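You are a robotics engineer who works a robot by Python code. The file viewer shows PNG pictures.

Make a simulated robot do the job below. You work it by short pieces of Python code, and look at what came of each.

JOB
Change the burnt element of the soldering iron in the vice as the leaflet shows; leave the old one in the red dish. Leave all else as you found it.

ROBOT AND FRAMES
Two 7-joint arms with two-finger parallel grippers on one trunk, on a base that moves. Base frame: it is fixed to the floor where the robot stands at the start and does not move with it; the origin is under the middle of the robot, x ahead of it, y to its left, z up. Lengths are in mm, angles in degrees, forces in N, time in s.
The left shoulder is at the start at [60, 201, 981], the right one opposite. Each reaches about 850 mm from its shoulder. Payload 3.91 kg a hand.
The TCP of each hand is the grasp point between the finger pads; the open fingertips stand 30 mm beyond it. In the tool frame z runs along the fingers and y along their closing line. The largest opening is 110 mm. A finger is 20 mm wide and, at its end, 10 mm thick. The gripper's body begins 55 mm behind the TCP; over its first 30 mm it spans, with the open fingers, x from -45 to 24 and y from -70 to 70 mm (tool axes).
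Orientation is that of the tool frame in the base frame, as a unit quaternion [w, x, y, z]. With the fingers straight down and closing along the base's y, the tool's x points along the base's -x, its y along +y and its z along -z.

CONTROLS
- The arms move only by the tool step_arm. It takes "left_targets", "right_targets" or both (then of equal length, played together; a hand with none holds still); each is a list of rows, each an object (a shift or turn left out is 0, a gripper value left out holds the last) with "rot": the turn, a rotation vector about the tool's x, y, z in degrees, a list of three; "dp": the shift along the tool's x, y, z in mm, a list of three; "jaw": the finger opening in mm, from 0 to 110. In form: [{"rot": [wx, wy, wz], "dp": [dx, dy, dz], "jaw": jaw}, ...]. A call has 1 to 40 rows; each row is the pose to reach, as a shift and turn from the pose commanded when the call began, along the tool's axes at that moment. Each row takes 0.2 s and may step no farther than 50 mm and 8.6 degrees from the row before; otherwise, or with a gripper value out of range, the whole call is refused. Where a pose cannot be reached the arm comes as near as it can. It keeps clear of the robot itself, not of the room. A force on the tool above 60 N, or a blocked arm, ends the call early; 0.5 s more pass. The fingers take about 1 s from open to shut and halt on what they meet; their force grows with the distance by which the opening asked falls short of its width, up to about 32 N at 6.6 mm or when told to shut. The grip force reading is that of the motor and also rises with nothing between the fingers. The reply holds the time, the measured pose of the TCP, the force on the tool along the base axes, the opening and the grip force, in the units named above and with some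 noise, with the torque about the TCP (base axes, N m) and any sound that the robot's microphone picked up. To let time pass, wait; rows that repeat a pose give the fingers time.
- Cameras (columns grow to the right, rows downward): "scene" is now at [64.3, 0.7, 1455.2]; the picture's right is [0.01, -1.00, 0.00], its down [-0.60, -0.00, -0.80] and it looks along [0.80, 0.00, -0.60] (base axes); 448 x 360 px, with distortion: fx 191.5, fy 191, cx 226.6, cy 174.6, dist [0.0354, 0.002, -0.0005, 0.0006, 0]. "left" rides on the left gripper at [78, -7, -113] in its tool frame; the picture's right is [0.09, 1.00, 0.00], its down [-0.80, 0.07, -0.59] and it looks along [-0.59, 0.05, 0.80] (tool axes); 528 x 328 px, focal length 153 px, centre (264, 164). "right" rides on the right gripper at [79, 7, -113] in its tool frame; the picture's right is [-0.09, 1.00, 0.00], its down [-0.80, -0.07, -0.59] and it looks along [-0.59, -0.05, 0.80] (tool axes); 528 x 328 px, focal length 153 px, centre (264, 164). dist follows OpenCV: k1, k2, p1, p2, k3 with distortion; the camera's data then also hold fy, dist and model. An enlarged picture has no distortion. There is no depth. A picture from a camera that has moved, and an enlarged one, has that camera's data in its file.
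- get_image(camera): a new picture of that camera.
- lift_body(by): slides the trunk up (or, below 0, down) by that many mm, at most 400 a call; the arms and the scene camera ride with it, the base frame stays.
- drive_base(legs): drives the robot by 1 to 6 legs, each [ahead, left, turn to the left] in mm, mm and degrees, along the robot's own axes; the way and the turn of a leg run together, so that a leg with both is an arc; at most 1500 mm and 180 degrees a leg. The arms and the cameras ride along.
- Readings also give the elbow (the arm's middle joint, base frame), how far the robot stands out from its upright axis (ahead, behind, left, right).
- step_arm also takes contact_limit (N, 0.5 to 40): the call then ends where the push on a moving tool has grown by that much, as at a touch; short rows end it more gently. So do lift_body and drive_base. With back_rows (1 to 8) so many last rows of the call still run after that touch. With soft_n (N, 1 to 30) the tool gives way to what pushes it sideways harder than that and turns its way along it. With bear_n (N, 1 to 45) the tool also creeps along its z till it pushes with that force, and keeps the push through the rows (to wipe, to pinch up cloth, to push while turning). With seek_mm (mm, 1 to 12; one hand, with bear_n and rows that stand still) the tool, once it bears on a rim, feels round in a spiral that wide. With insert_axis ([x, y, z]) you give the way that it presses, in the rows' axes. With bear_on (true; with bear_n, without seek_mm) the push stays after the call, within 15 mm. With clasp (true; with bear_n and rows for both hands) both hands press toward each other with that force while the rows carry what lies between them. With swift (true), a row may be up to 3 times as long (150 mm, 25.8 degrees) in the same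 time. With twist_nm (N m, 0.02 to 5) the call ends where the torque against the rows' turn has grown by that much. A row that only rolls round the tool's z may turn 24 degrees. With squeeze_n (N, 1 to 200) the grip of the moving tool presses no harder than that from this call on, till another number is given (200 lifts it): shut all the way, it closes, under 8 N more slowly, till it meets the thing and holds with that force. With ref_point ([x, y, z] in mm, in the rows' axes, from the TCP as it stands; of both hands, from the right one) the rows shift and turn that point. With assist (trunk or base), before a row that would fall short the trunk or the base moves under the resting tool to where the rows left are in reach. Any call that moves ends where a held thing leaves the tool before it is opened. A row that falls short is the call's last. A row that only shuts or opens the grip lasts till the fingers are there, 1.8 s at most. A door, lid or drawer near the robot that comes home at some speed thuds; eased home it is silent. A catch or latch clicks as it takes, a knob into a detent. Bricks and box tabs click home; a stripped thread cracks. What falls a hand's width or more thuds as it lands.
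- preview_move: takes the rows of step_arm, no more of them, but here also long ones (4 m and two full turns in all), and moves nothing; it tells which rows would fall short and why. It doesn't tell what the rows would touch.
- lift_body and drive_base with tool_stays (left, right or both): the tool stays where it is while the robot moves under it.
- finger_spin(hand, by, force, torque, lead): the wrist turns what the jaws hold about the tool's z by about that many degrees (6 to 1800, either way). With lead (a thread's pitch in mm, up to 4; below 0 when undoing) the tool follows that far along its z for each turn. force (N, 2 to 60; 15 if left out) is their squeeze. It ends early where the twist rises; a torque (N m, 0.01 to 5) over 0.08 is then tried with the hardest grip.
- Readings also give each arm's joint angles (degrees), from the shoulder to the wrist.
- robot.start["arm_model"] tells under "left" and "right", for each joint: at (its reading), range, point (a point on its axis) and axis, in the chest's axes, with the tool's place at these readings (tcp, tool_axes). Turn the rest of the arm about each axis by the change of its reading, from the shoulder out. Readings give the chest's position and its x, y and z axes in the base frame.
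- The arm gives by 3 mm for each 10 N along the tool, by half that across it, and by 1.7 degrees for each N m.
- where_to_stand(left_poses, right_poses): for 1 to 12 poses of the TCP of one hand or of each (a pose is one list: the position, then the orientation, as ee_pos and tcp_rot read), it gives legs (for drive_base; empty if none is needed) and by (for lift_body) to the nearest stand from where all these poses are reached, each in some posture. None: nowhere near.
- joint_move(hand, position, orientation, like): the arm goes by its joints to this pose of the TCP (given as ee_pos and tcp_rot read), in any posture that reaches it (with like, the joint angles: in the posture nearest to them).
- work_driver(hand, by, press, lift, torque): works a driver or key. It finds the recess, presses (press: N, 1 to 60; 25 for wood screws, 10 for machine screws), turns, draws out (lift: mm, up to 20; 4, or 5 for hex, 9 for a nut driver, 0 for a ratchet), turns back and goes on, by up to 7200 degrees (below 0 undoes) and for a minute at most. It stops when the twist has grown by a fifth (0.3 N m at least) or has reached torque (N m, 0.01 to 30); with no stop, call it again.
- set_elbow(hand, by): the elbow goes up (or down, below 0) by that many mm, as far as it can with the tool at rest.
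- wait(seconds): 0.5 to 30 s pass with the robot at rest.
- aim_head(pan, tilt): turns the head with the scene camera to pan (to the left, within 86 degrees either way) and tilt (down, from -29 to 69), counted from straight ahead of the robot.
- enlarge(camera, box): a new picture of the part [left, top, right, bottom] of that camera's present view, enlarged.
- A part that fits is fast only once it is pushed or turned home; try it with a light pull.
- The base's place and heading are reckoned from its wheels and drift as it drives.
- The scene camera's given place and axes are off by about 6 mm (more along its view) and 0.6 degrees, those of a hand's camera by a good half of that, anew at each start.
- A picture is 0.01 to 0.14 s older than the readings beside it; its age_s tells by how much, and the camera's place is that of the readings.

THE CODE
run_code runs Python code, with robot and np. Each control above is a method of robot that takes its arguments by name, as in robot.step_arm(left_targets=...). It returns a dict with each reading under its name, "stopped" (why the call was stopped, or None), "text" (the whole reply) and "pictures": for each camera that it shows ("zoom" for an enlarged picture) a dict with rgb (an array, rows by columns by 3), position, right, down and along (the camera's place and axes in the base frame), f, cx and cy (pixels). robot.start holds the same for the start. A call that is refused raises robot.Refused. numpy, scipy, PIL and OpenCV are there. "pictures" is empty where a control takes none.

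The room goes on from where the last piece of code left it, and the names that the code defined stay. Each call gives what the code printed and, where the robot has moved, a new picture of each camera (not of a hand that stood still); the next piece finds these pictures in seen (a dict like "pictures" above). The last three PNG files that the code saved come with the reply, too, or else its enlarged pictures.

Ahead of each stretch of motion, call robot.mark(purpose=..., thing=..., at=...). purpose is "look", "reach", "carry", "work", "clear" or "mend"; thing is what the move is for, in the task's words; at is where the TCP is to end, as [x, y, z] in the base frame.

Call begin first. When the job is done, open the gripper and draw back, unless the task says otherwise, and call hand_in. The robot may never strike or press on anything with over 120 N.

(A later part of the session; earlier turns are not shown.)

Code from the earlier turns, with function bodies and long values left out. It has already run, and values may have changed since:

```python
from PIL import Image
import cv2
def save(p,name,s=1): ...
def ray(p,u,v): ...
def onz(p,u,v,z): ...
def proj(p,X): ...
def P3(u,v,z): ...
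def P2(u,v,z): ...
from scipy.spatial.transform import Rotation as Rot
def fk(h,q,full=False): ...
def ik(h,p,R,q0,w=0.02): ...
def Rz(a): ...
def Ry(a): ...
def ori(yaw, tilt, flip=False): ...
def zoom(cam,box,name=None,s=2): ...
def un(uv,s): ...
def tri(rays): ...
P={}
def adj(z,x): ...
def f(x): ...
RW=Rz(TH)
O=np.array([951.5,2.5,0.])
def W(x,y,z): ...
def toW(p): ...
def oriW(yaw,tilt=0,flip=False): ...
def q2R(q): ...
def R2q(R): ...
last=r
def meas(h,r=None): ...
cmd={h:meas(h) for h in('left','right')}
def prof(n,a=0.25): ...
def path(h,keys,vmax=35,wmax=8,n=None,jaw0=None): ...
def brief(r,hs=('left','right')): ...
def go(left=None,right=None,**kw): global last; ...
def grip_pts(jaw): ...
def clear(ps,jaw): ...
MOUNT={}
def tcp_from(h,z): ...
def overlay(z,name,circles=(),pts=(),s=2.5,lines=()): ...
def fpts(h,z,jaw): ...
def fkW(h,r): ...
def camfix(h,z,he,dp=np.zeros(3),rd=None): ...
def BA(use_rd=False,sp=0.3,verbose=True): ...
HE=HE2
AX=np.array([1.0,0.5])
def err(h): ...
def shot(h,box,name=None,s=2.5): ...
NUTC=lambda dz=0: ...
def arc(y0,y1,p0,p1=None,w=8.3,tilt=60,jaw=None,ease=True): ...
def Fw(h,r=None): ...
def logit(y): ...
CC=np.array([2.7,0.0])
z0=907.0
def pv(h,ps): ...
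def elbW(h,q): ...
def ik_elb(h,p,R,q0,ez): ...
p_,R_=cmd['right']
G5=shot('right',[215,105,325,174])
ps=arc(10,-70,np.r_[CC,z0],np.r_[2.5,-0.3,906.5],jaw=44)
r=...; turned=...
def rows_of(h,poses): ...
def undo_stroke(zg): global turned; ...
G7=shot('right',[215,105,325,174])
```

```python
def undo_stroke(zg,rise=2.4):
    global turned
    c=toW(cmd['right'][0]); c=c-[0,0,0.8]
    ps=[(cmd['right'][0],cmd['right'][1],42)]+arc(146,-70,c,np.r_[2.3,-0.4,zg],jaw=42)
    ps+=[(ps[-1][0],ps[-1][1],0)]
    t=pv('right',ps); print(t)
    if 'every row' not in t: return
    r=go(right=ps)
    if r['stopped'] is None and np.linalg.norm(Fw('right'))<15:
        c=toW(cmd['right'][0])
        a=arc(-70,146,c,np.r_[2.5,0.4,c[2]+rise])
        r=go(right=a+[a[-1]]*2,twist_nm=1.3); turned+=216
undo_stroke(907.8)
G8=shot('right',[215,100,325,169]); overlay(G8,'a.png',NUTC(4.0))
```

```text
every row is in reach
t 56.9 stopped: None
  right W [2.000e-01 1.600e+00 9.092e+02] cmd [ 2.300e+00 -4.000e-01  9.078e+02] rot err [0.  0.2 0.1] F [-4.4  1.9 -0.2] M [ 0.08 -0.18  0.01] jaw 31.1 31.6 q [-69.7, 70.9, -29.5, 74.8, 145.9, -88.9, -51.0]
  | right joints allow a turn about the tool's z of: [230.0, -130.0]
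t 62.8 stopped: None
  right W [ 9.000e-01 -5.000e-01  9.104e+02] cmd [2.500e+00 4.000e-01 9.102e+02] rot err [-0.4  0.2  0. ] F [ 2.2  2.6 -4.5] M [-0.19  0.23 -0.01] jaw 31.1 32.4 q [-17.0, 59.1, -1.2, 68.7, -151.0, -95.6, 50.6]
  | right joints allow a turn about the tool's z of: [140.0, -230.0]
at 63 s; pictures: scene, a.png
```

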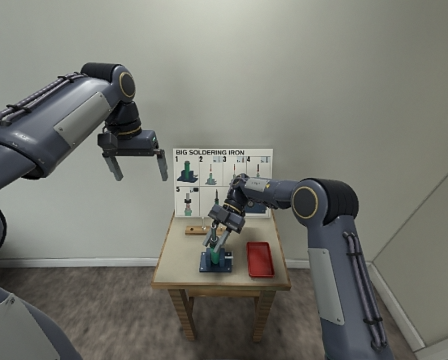

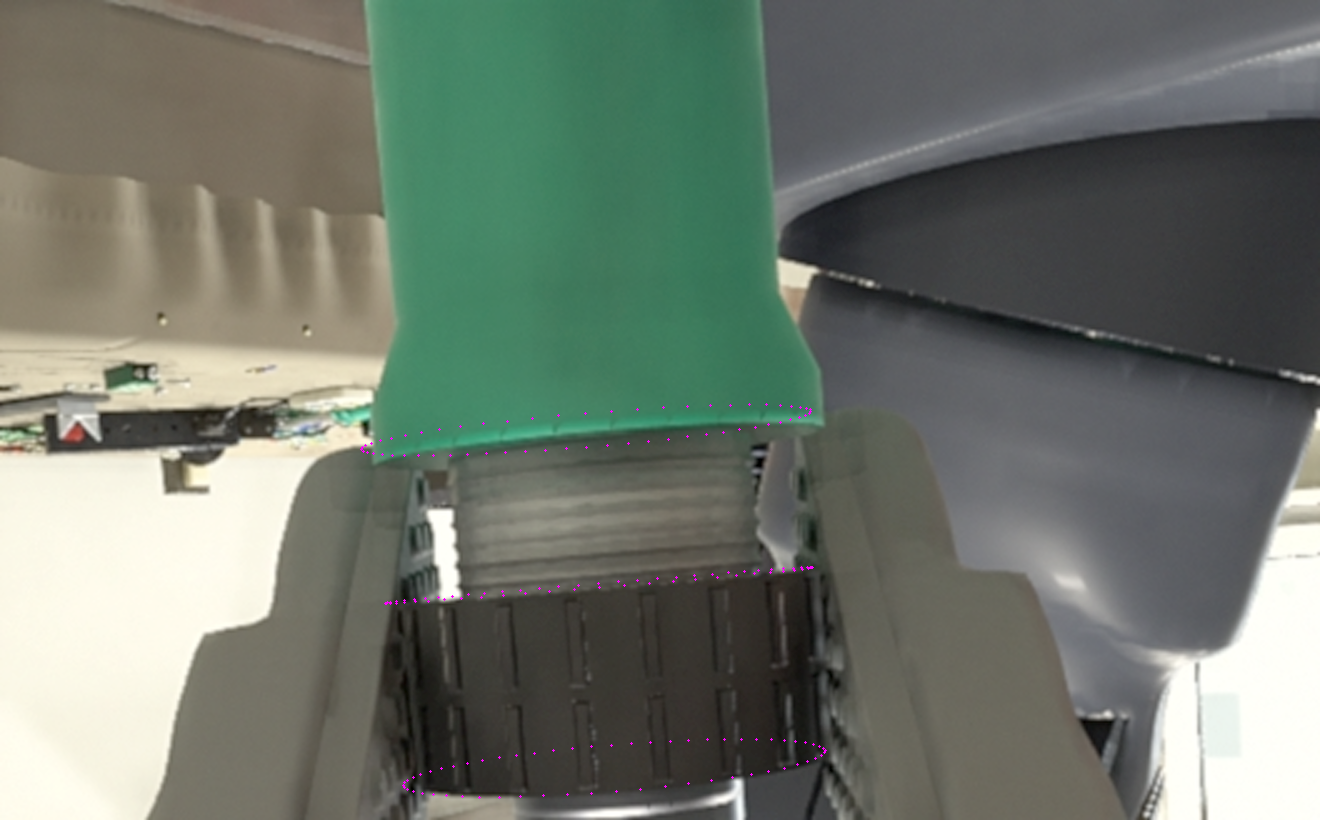

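```python
undo_stroke(908.5,2.5)
G9=shot('right',[215,100,325,169]); overlay(G9,'a.png',NUTC(5.0))
```

```text
every row is in reach
t 71.2 stopped: None
  right W [ 6.000e-01 -4.000e-01  9.086e+02] cmd [ 2.300e+00 -4.000e-01  9.085e+02] rot err [ 0.   0.  -0.1] F [ 0.3 -0.6  0.2] M [ 0.02  0.03 -0.03] jaw 30.9 31.8 q [-68.8, 70.4, -28.0, 75.1, 144.6, -89.3, -50.0]
  | right joints allow a turn about the tool's z of: [230.0, -140.0]
t 77.1 stopped: None
  right W [ -1.4   1.  909.6] cmd [2.50e+00 4.00e-01 9.11e+02] rot err [-0.  -0.3 -0.3] F [-4.7  4.3  0.1] M [ 0.23 -0.1  -0.02] jaw 31.2 31.8 q [-16.5, 58.8, -0.1, 69.4, -151.5, -94.5, 50.6]
  | right joints allow a turn about the tool's z of: [140.0, -230.0]
at 77 s; pictures: scene, a.png
```

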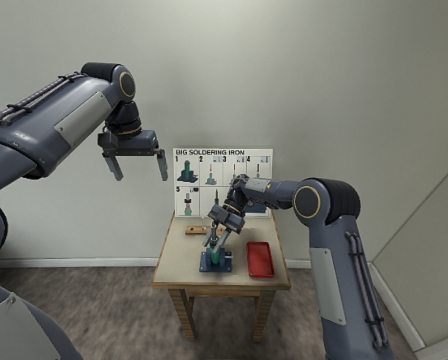

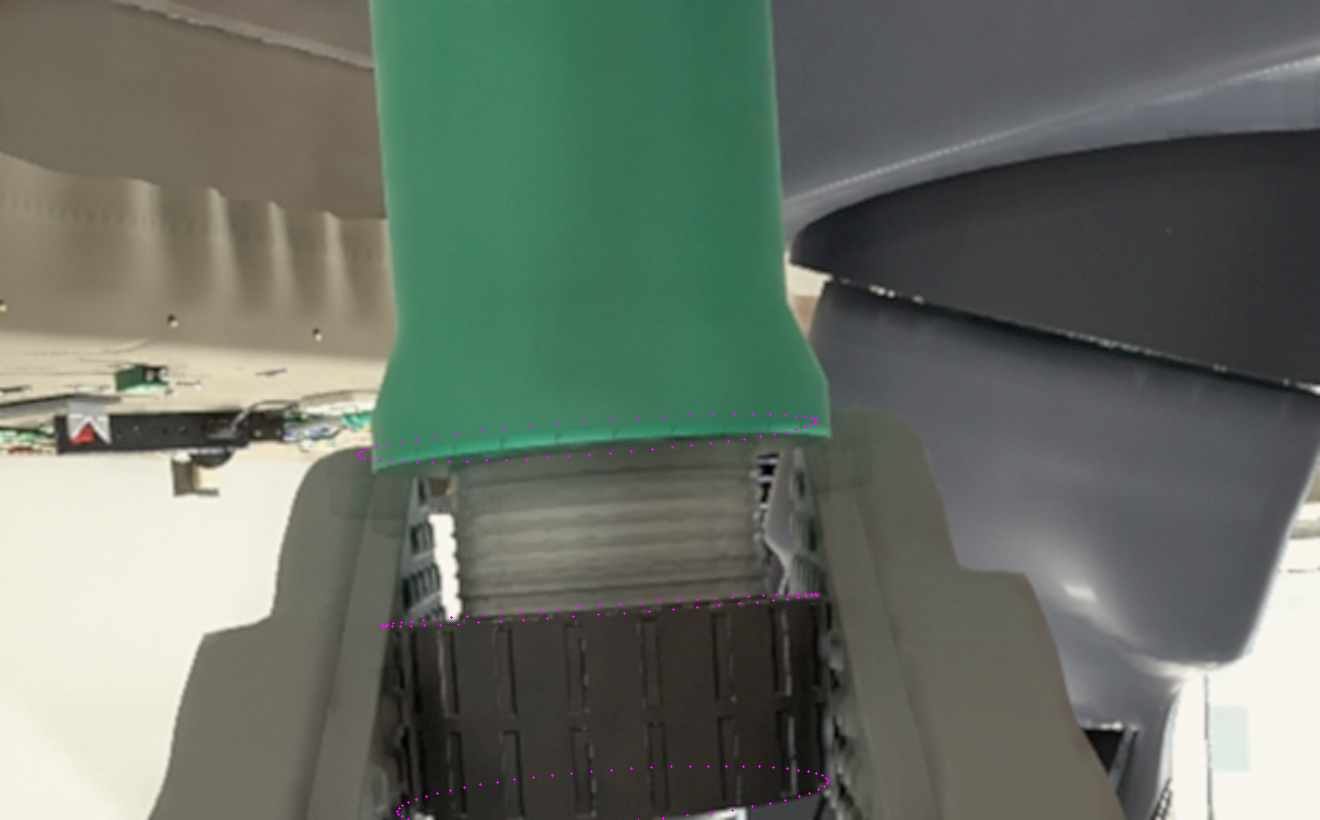

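```python
c=toW(cmd['right'][0]); R_=cmd['right'][1]
c1=c+[-0.9,0.8,0]
ps=[(W(*(c1+[0,0,d])),R_) for d in (1,2,3,3,3)]
r=go(right=ps)
G10=shot('right',[215,105,325,174]); overlay(G10,'a.png',NUTC(5.0))
```

```text
t 78.2 stopped: None
  right W [ -1.4   1.  909.6] cmd [  1.6   1.2 914. ] rot err [-0.1 -0.2  0. ] F [ -0.1  -0.5 -10.6] M [-0.01 -0.01 -0.04] jaw 31.2 32.2 q [-16.7, 58.8, -0.1, 69.3, -151.5, -94.8, 50.6]
  | right joints allow a turn about the tool's z of: [140.0, -230.0]
at 78 s; pictures: scene, a.png
```

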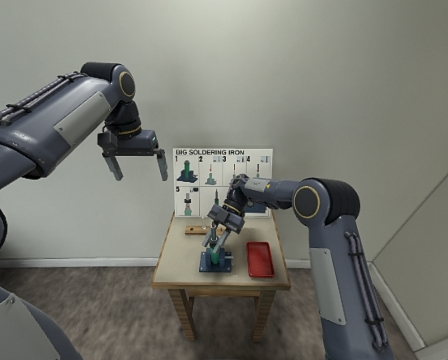

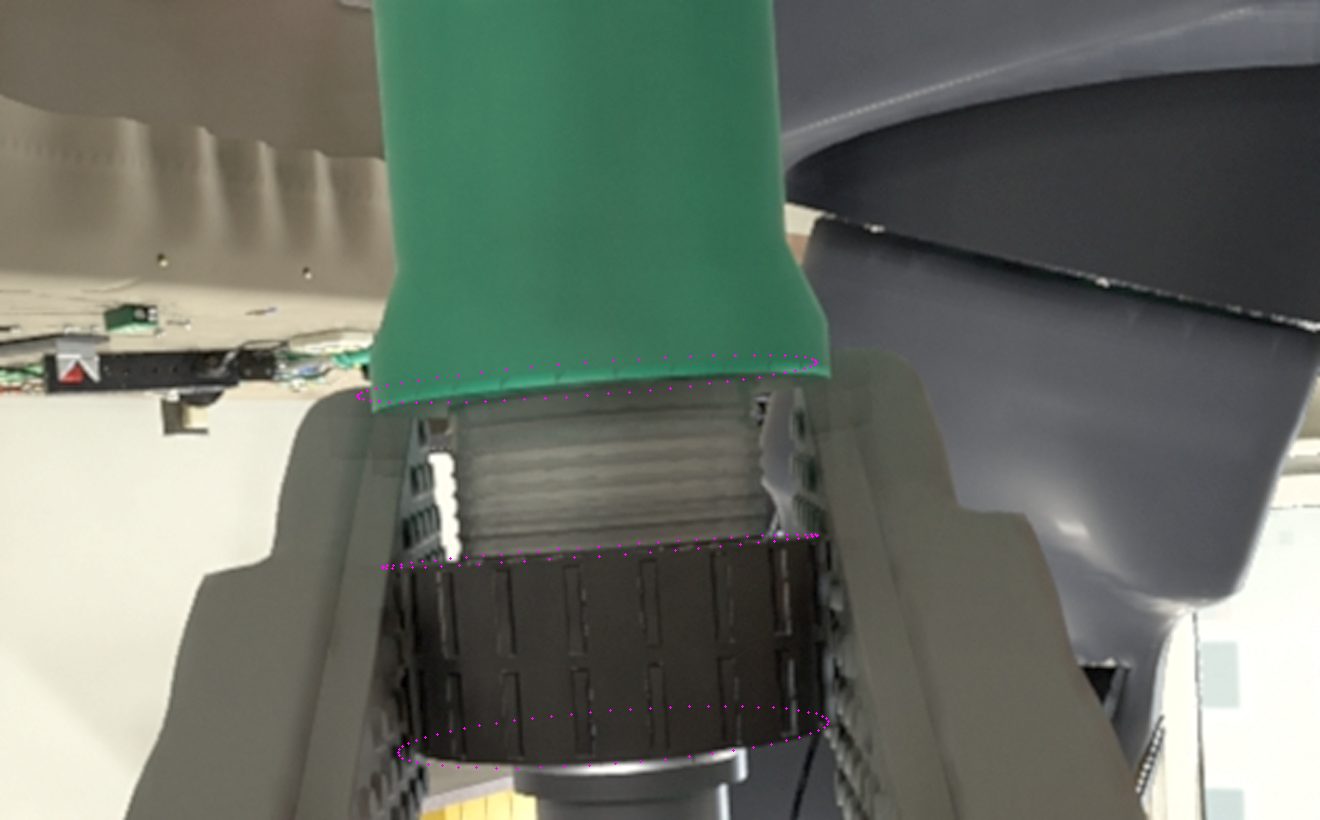

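```python
def undo_stroke(zg,rise=3.5,relax=2.5):
    global turned
    c=toW(cmd['right'][0]); c=c-[0,0,relax]
    ps=[(W(*c),cmd['right'][1],None),(W(*c),cmd['right'][1],42)]+arc(146,-70,c,np.r_[2.3,-0.2,zg],jaw=42)
    ps+=[(ps[-1][0],ps[-1][1],0)]
    t=pv('right',ps); print(t)
    if 'every row' not in t: return
    r=go(right=ps)
    if r['stopped'] is None and np.linalg.norm(Fw('right'))<15:
        c=toW(cmd['right'][0])
        a=arc(-70,146,c,np.r_[2.3,0.5,c[2]+rise])
        r=go(right=a+[a[-1]]*2,twist_nm=1.3); turned+=216
undo_stroke(910.5)
G11=shot('right',[215,105,325,174]); overlay(G11,'a.png',NUTC(6.0))
```

```text
every row is in reach
t 85.7 stopped: None
  right W [ 3.000e-01 -0.000e+00  9.108e+02] cmd [ 2.300e+00 -2.000e-01  9.105e+02] rot err [ 0.2  0.1 -0.1] F [-3.3 -1.4  0. ] M [-0.   -0.12  0.  ] jaw 31.3 31.4 q [-68.2, 70.0, -27.1, 74.8, 144.0, -89.9, -49.8]
  | right joints allow a turn about the tool's z of: [230.0, -130.0]
t 92.2 stopped: None
  right W [  2.4   1.5 915.6] cmd [2.30e+00 5.00e-01 9.14e+02] rot err [-0.2  0.1 -0.1] F [-0.1 -0.2  0.2] M [-0.02  0.01  0.01] jaw 31.2 31.6 q [-16.7, 58.7, -0.3, 68.6, -151.2, -95.5, 51.2]
  | right joints allow a turn about the tool's z of: [140.0, -230.0] | heard: pop
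at 92 s; pictures: scene, right, a.png
```

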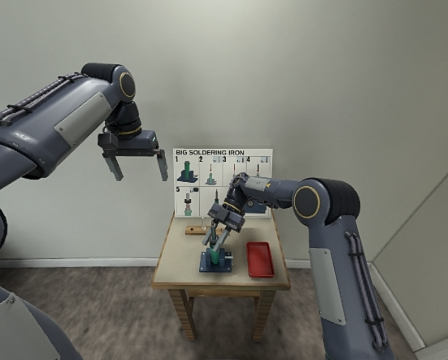

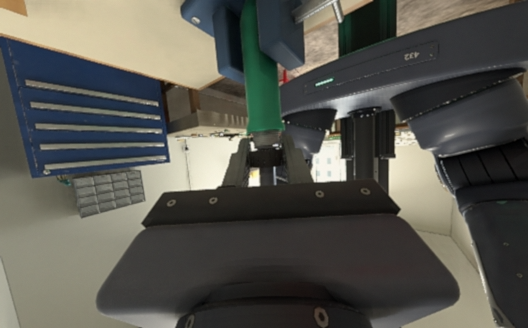

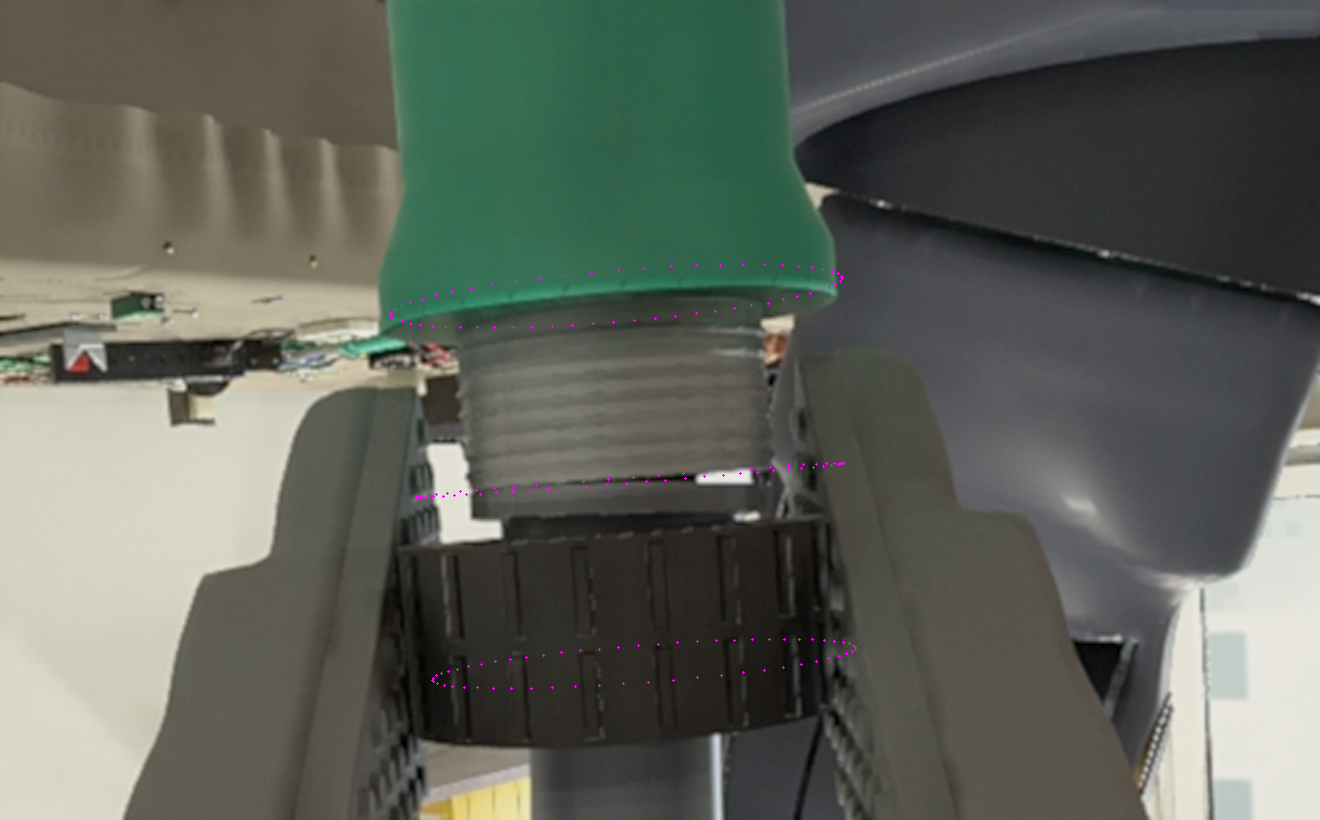

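```python
robot.mark(purpose='carry',thing='nut',at=W(-40,-230,1010).tolist())
c=toW(cmd['right'][0]); R_=cmd['right'][1]
ps=[(W(*(c+[-0.7,-0.7,1])),R_)]+[(W(*(c+[-0.9,-0.9,d])),R_) for d in (4,8,13,18,21)]
r=go(right=ps)
G12=shot('right',[205,80,340,182]); overlay(G12,'a.png',[(*AX,888.8,16.7),(*AX,901.5,11.3)])
zs=zoom('scene',[178,208,253,268],'b.png',2.5)
```

```text
t 93.8 stopped: None
  right W [-9.000e-01 -1.200e+00  9.355e+02] cmd [ 1.40e+00 -4.00e-01  9.35e+02] rot err [-0.1  0.  -0.2] F [-0.3  0.   0.2] M [ 0.    0.   -0.01] jaw 31.2 32.1 q [-17.3, 56.5, -0.3, 68.7, -150.6, -97.0, 52.6]
  | right joints allow a turn about the tool's z of: [130.0, -230.0]
at 94 s; pictures: scene, right, a.png, b.png
```

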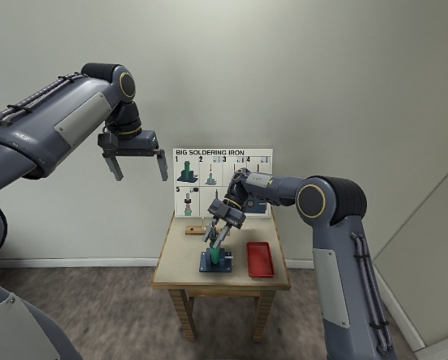

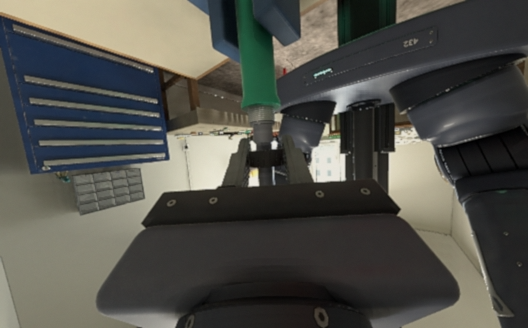

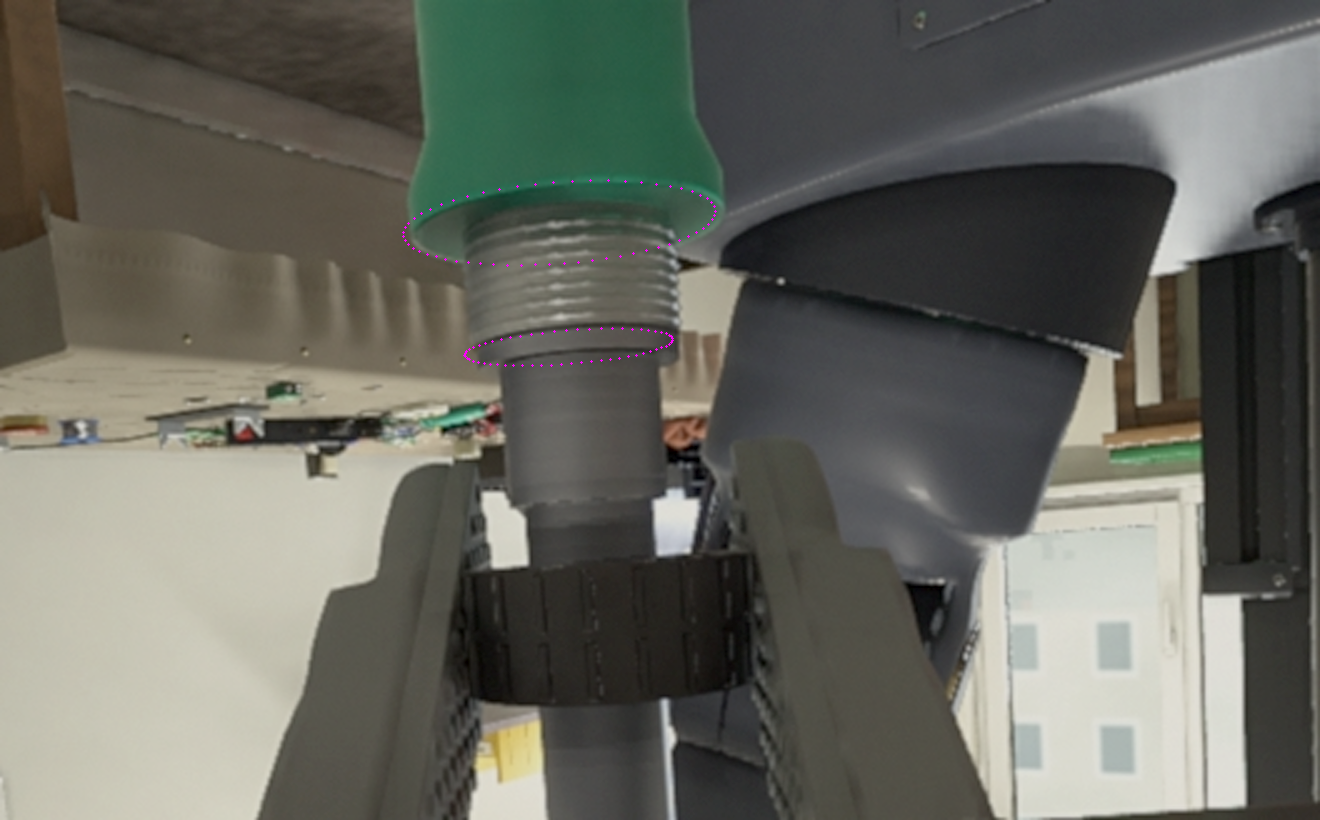

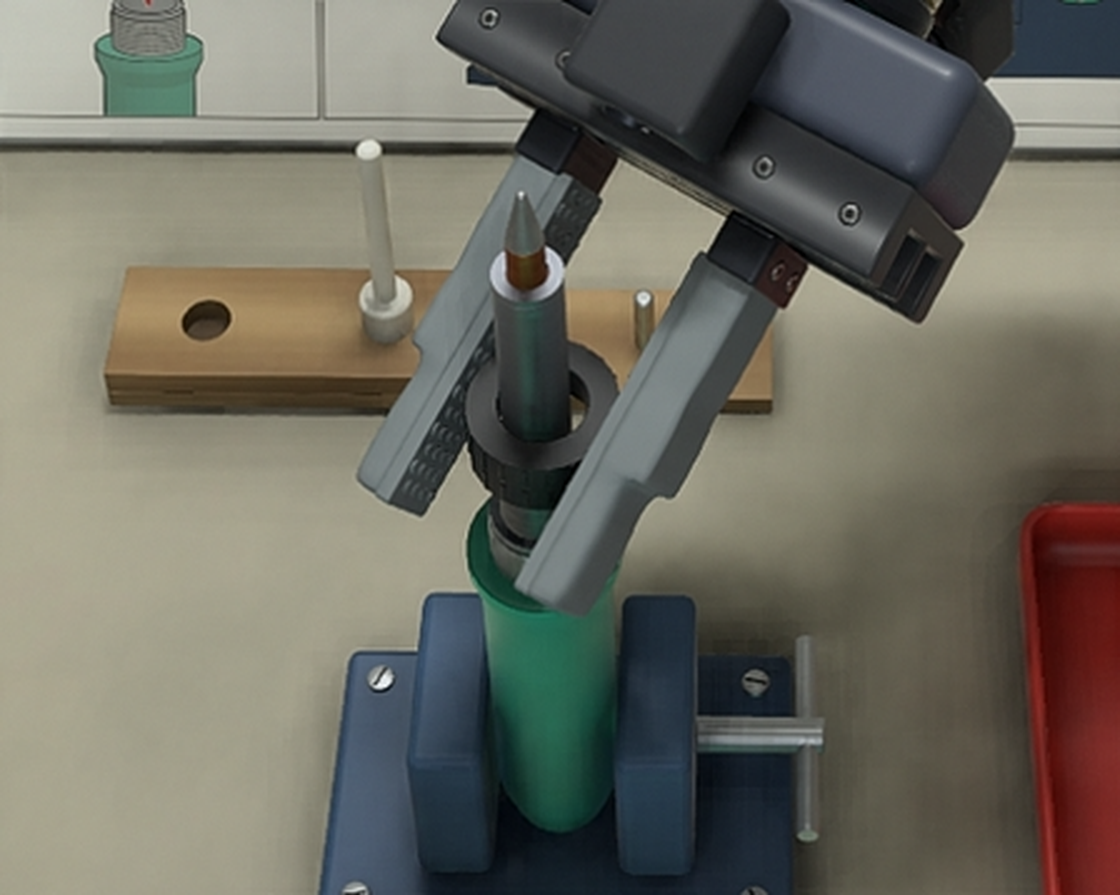

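```python
NUTREF=G11; NUTCMD=toW(cmd['right'][0]).copy()
c=toW(cmd['right'][0]); R_=cmd['right'][1]
ps=[(W(*(c+[0.7,1.0,2])),R_)]+[(W(*(c+[1.0,1.3,d])),R_) for d in (8,18,30,44,60,76,90,100,105)]
r=go(right=ps)
if r['stopped'] is None:
    pr_=path('right',[(W(-15,-80,1050),oriW(140,60)),(W(-70,-330,1035),oriW(120,60))],vmax=40)
    n=len(pr_)
    pl=[(cmd['left'][0],cmd['left'][1],110)]*3+path('left',[(W(1,0.5,1048),oriW(0,0),40)],vmax=30)
    print(n,len(pl)); m=max(n,len(pl))
    t=robot.preview_move(left_targets=rows_of('left',pl+[pl[-1]]*(m-len(pl))),right_targets=rows_of('right',pr_+[pr_[-1]]*(m-n)))['text']; print(t)
    if 'every row' in t:
        robot.mark(purpose='reach',thing='sleeve (the right hand holds the nut aside)',at=W(1,0.5,978).tolist())
        r=go(left=pl,right=pr_)
        L1=shot('left',[190,50,340,143]); overlay(L1,'a.png',[(*AX,888.8,16.7),(*AX,978.3,7.2)],[P[k] for k in('tip','FL','FR','BL','BR')])
        L1b=shot('left',[205,95,325,170]); overlay(L1b,'b.png',[(*AX,978.3,7.2)],[P['tip']])
        zs=zoom('scene',[178,208,253,268],'c.png',2.5)
```

```text
t 96.3 stopped: None
  right W [   1.6    1.5 1041.5] cmd [2.40e+00 9.00e-01 1.04e+03] rot err [-0.2  0.1 -0.1] F [ 0.5 -0.2 -0.7] M [-0.02 -0.01  0.03] jaw 31.2 31.5 q [-20.9, 50.3, -0.1, 60.7, -146.8, -107.6, 63.2]
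  | right joints allow a turn about the tool's z of: [110.0, -240.0]
10 12
every row is in reach
t 99.6 stopped: None
  left W [1.5000e+00 7.0000e-01 1.0491e+03] cmd [1.000e+00 5.000e-01 1.048e+03] rot err [0.3 0.2 0.2] F [ 0.3  0.2 -0.3] M [-0.04  0.01 -0.01] jaw 39.5 0.0 q [-30.0, 25.3, 4.4, 83.3, -18.5, 83.7, 38.3]
  right W [ -72.3 -328.6 1035.1] cmd [ -70. -330. 1035.] rot err [-0.1 -0.1  0. ] F [-0.4 -0.1 -0.1] M [0.02 0.   0.04] jaw 31.2 32.1 q [11.5, 20.8, -15.8, 86.0, -157.2, -113.8, 38.6]
  | left joints allow a turn about the tool's z of: [240.0, -200.0] | right joints allow a turn about the tool's z of: [130.0, -220.0]
at 100 s; pictures: scene, right, left, a.png, b.png, c.png
```

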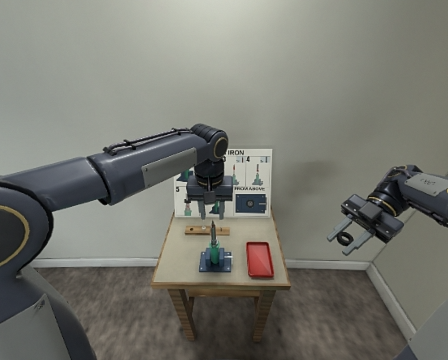

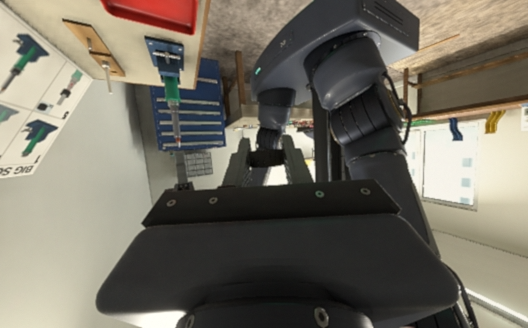

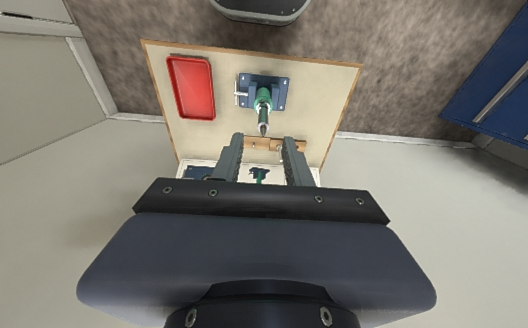

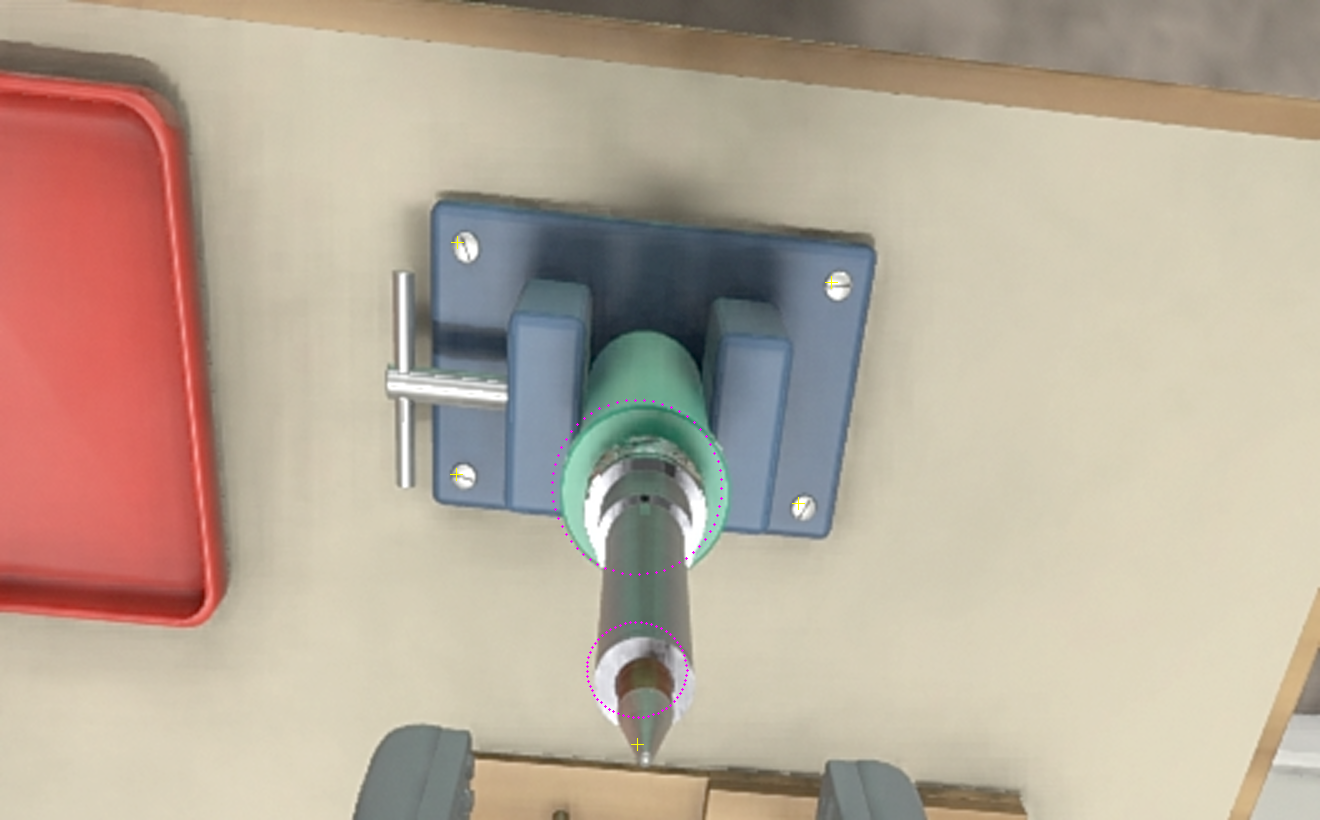

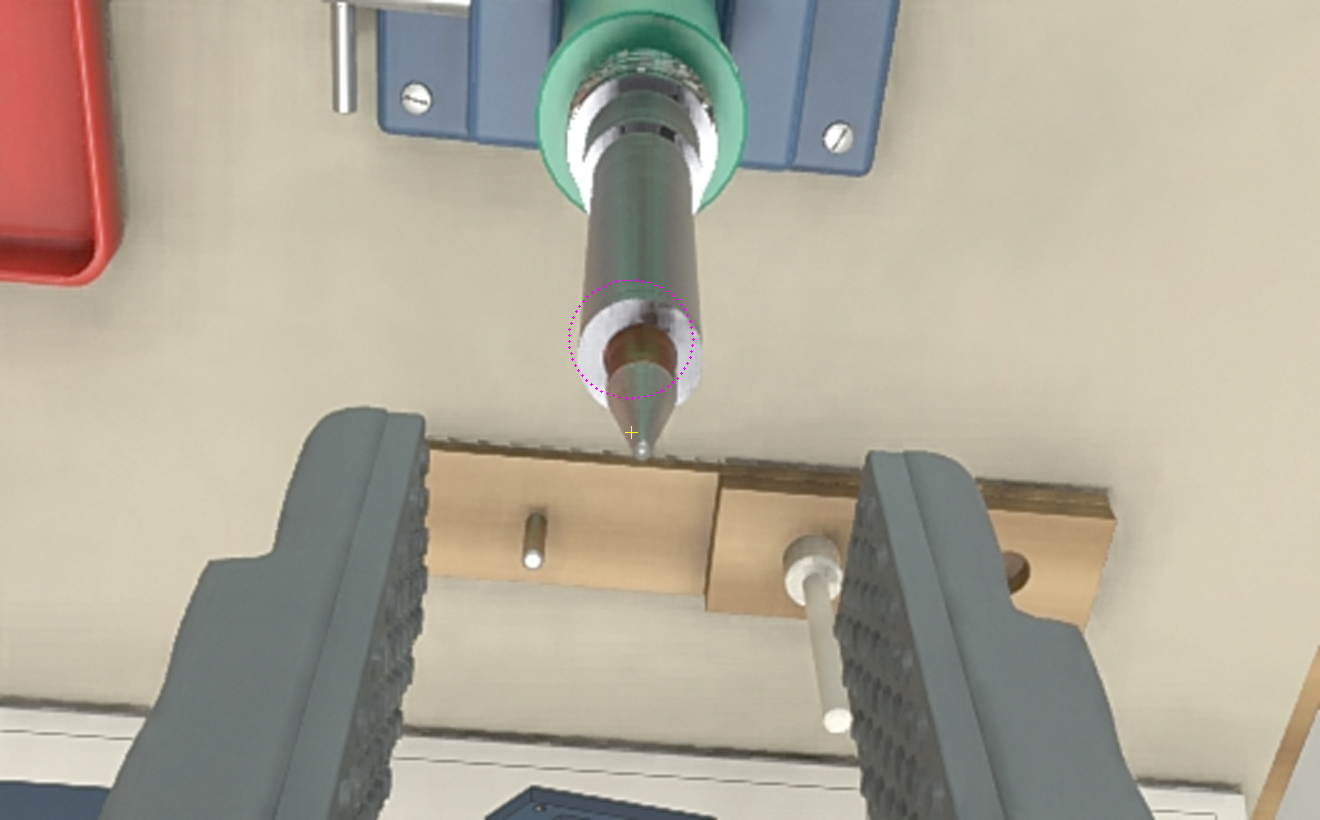

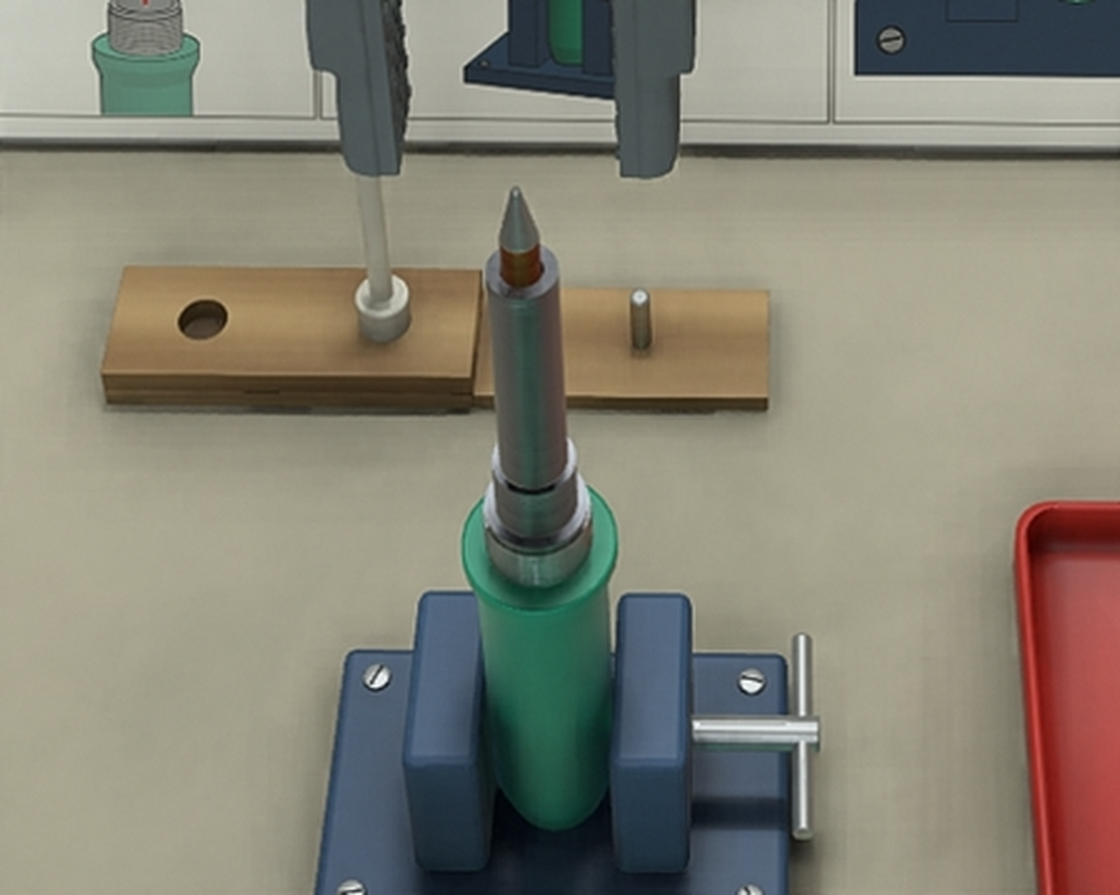

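```python
def side(z0,z1,name=None,x=1.0,y=0.5,s=3,circles=(),pts=()):
    """side view by the parked right hand's camera, rectified to the plane W y=const, upright"""
    p,R=meas('right'); q0=dict(f=153.,cx=264.,cy=164.)
    Rc=R@Rot.from_rotvec(np.radians(HE['right'][3:])).as_matrix()@MOUNT['right'][1]
    q0['position']=p+R@(MOUNT['right'][0]+HE['right'][:3]); q0['right'],q0['down'],q0['along']=Rc.T
    u=proj(q0,W(x,y,(z0+z1)/2)); hh=max(27.5,abs(proj(q0,W(x,y,z0))[1]-proj(q0,W(x,y,z1))[1])/2+3); ww=hh*528/328
    cy=max(u[1],hh); q=shot('right',[u[0]-ww,cy-hh,u[0]+ww,cy+hh])
    k=8.; xs=np.arange(-40,40,1/k); zs_=np.arange(z1,z0,-1/k)
    XX,ZZ=np.meshgrid(xs,zs_); Pw=np.stack([XX+x,np.full_like(XX,y),ZZ],-1)@RW.T+O
    d=Pw-q['position']; U=q['cx']+q['f']*(d@q['right'])/(d@q['along']); V=q['cy']+q['f']*(d@q['down'])/(d@q['along'])
    im=cv2.remap(q['rgb'].astype(np.uint8),U.astype(np.float32),V.astype(np.float32),cv2.INTER_CUBIC)
    im=(255*(im/255.)**0.7).astype(np.uint8); q['rect']=im.copy()
    for zz in range(int(np.ceil(z0/10))*10,int(z1),10):
        v=int((z1-zz)*k); cv2.line(im,(0,v),(20,v),(255,255,0),1); cv2.putText(im,str(zz),(22,v+4),0,0.45,(255,255,0),1)
    for xx in range(-30,31,10):
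        uu=int((xx+40)*k); cv2.line(im,(uu,0),(uu,14),(255,255,0),1); cv2.putText(im,'%.0f'%(xx+x),(uu-8,28),0,0.45,(255,255,0),1)
    for v in range(0,im.shape[0],12): im[v:v+2,int(40*k)]=(255,0,255)
    if name: Image.fromarray(im).save(name)
    q['im']=im
    return q
S1=side(885,1040,'a.png')
```

```text
at 100 s; pictures: a.png
```

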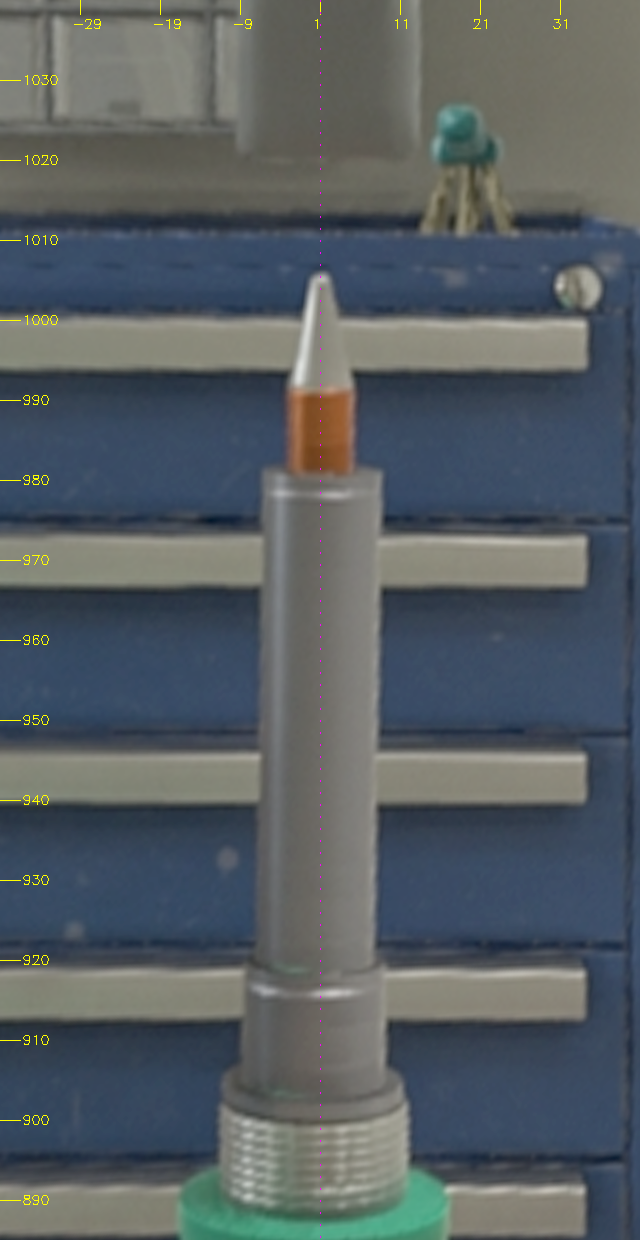

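```python
RD=oriW(0,0)
ps=path('left',[(W(0.3,0.4,976.5),RD,22)],vmax=22)
r=go(left=ps)
S2=side(885,1040,'a.png')
L2=shot('left',[215,110,315,172],'b.png')
```

```text
t 100.8 stopped: None
  left W [-6.000e-01  1.000e+00  9.774e+02] cmd [3.000e-01 4.000e-01 9.765e+02] rot err [-0.1  0.1  0. ] F [-0.7 -0.6  0. ] M [ 0.01  0.01 -0.02] jaw 21.8 0.0 q [-27.7, 27.5, 3.2, 93.5, -19.6, 70.6, 39.2]
  | left joints allow a turn about the tool's z of: [240.0, -200.0]
at 101 s; pictures: scene, left, a.png, b.png
```

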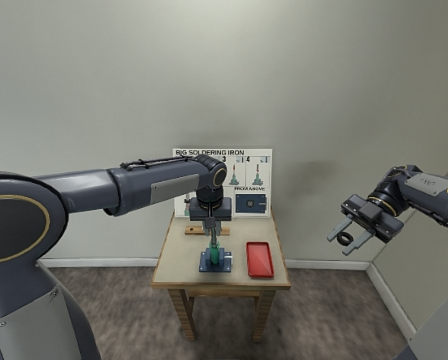

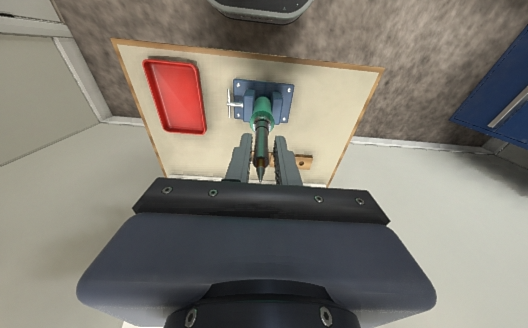

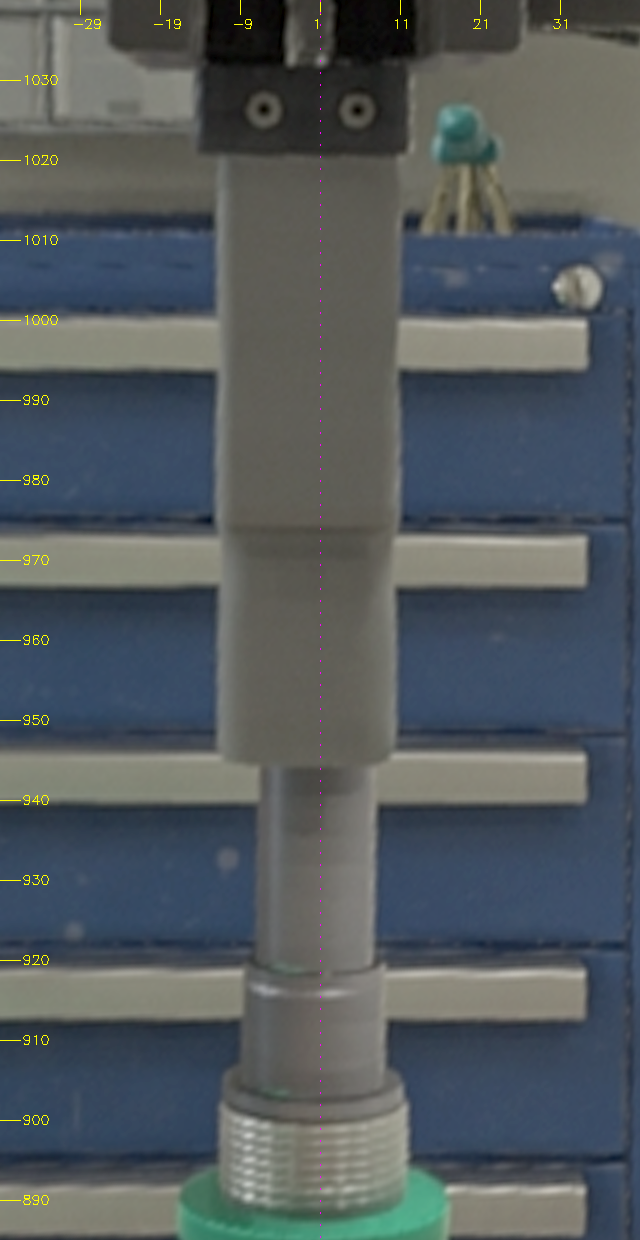

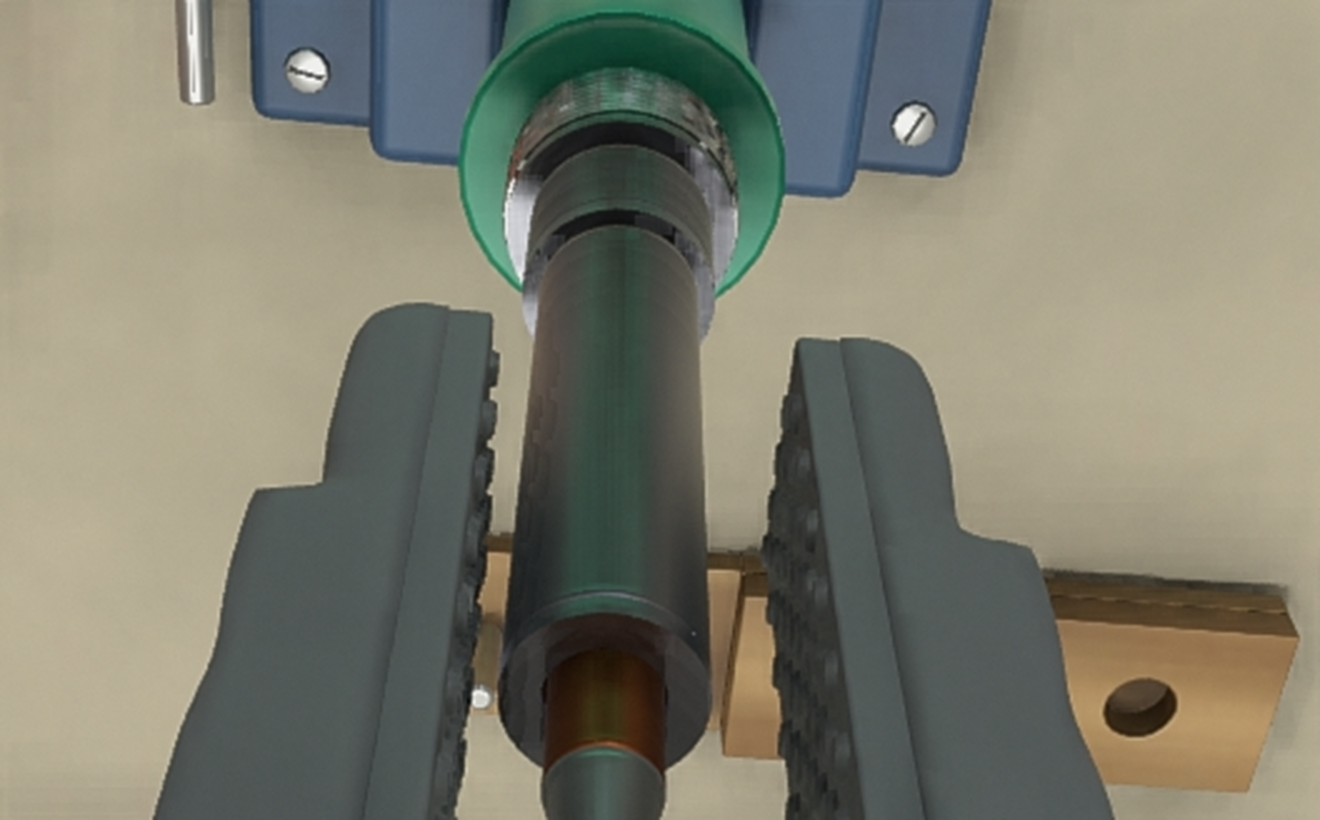

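```python
c=toW(cmd['left'][0])+[1.0,-1.2,0]
r=go(left=[(W(*c),RD,19),(W(*c),RD,0),(W(*c),RD,0),(W(*c),RD,0)],squeeze_n=22)
SLV_GRIP=toW(meas('left')[0]); SLVREF=shot('left',[215,110,315,172],'b.png')
if np.linalg.norm(Fw('left'))<8:
    robot.mark(purpose='carry',thing='sleeve',at=W(15,135,853).tolist())
    c=c+np.r_[Fw('left')[:2]*0.15,0]
    r=go(left=[(W(*(c+[0,0,d])),RD) for d in (2,6,10,15,20,25,30)],contact_limit=14)
    S3=side(885,1040,'a.png')
```

```text
t 102.3 stopped: None
  left W [ 5.000e-01 -5.000e-01  9.784e+02] cmd [ 1.300e+00 -8.000e-01  9.765e+02] rot err [ 0.1 -0.1  0. ] F [-0.1  0.2  1.4] M [0.   0.01 0.01] jaw 13.8 19.0 q [-28.1, 27.7, 3.2, 93.3, -19.9, 70.6, 39.6]
  | left joints allow a turn about the tool's z of: [240.0, -200.0]
t 104.2 stopped: None
  left W [  -1.2    2.2 1006.6] cmd [ 1.3000e+00 -8.0000e-01  1.0065e+03] rot err [-0.  -0.2  0. ] F [0.9 0.1 0.4] M [-0.02 -0.01  0.03] jaw 13.8 19.6 q [-28.9, 25.9, 3.7, 90.1, -19.2, 75.6, 39.0]
  | left joints allow a turn about the tool's z of: [240.0, -200.0]
at 104 s; pictures: scene, left, b.png, a.png
```

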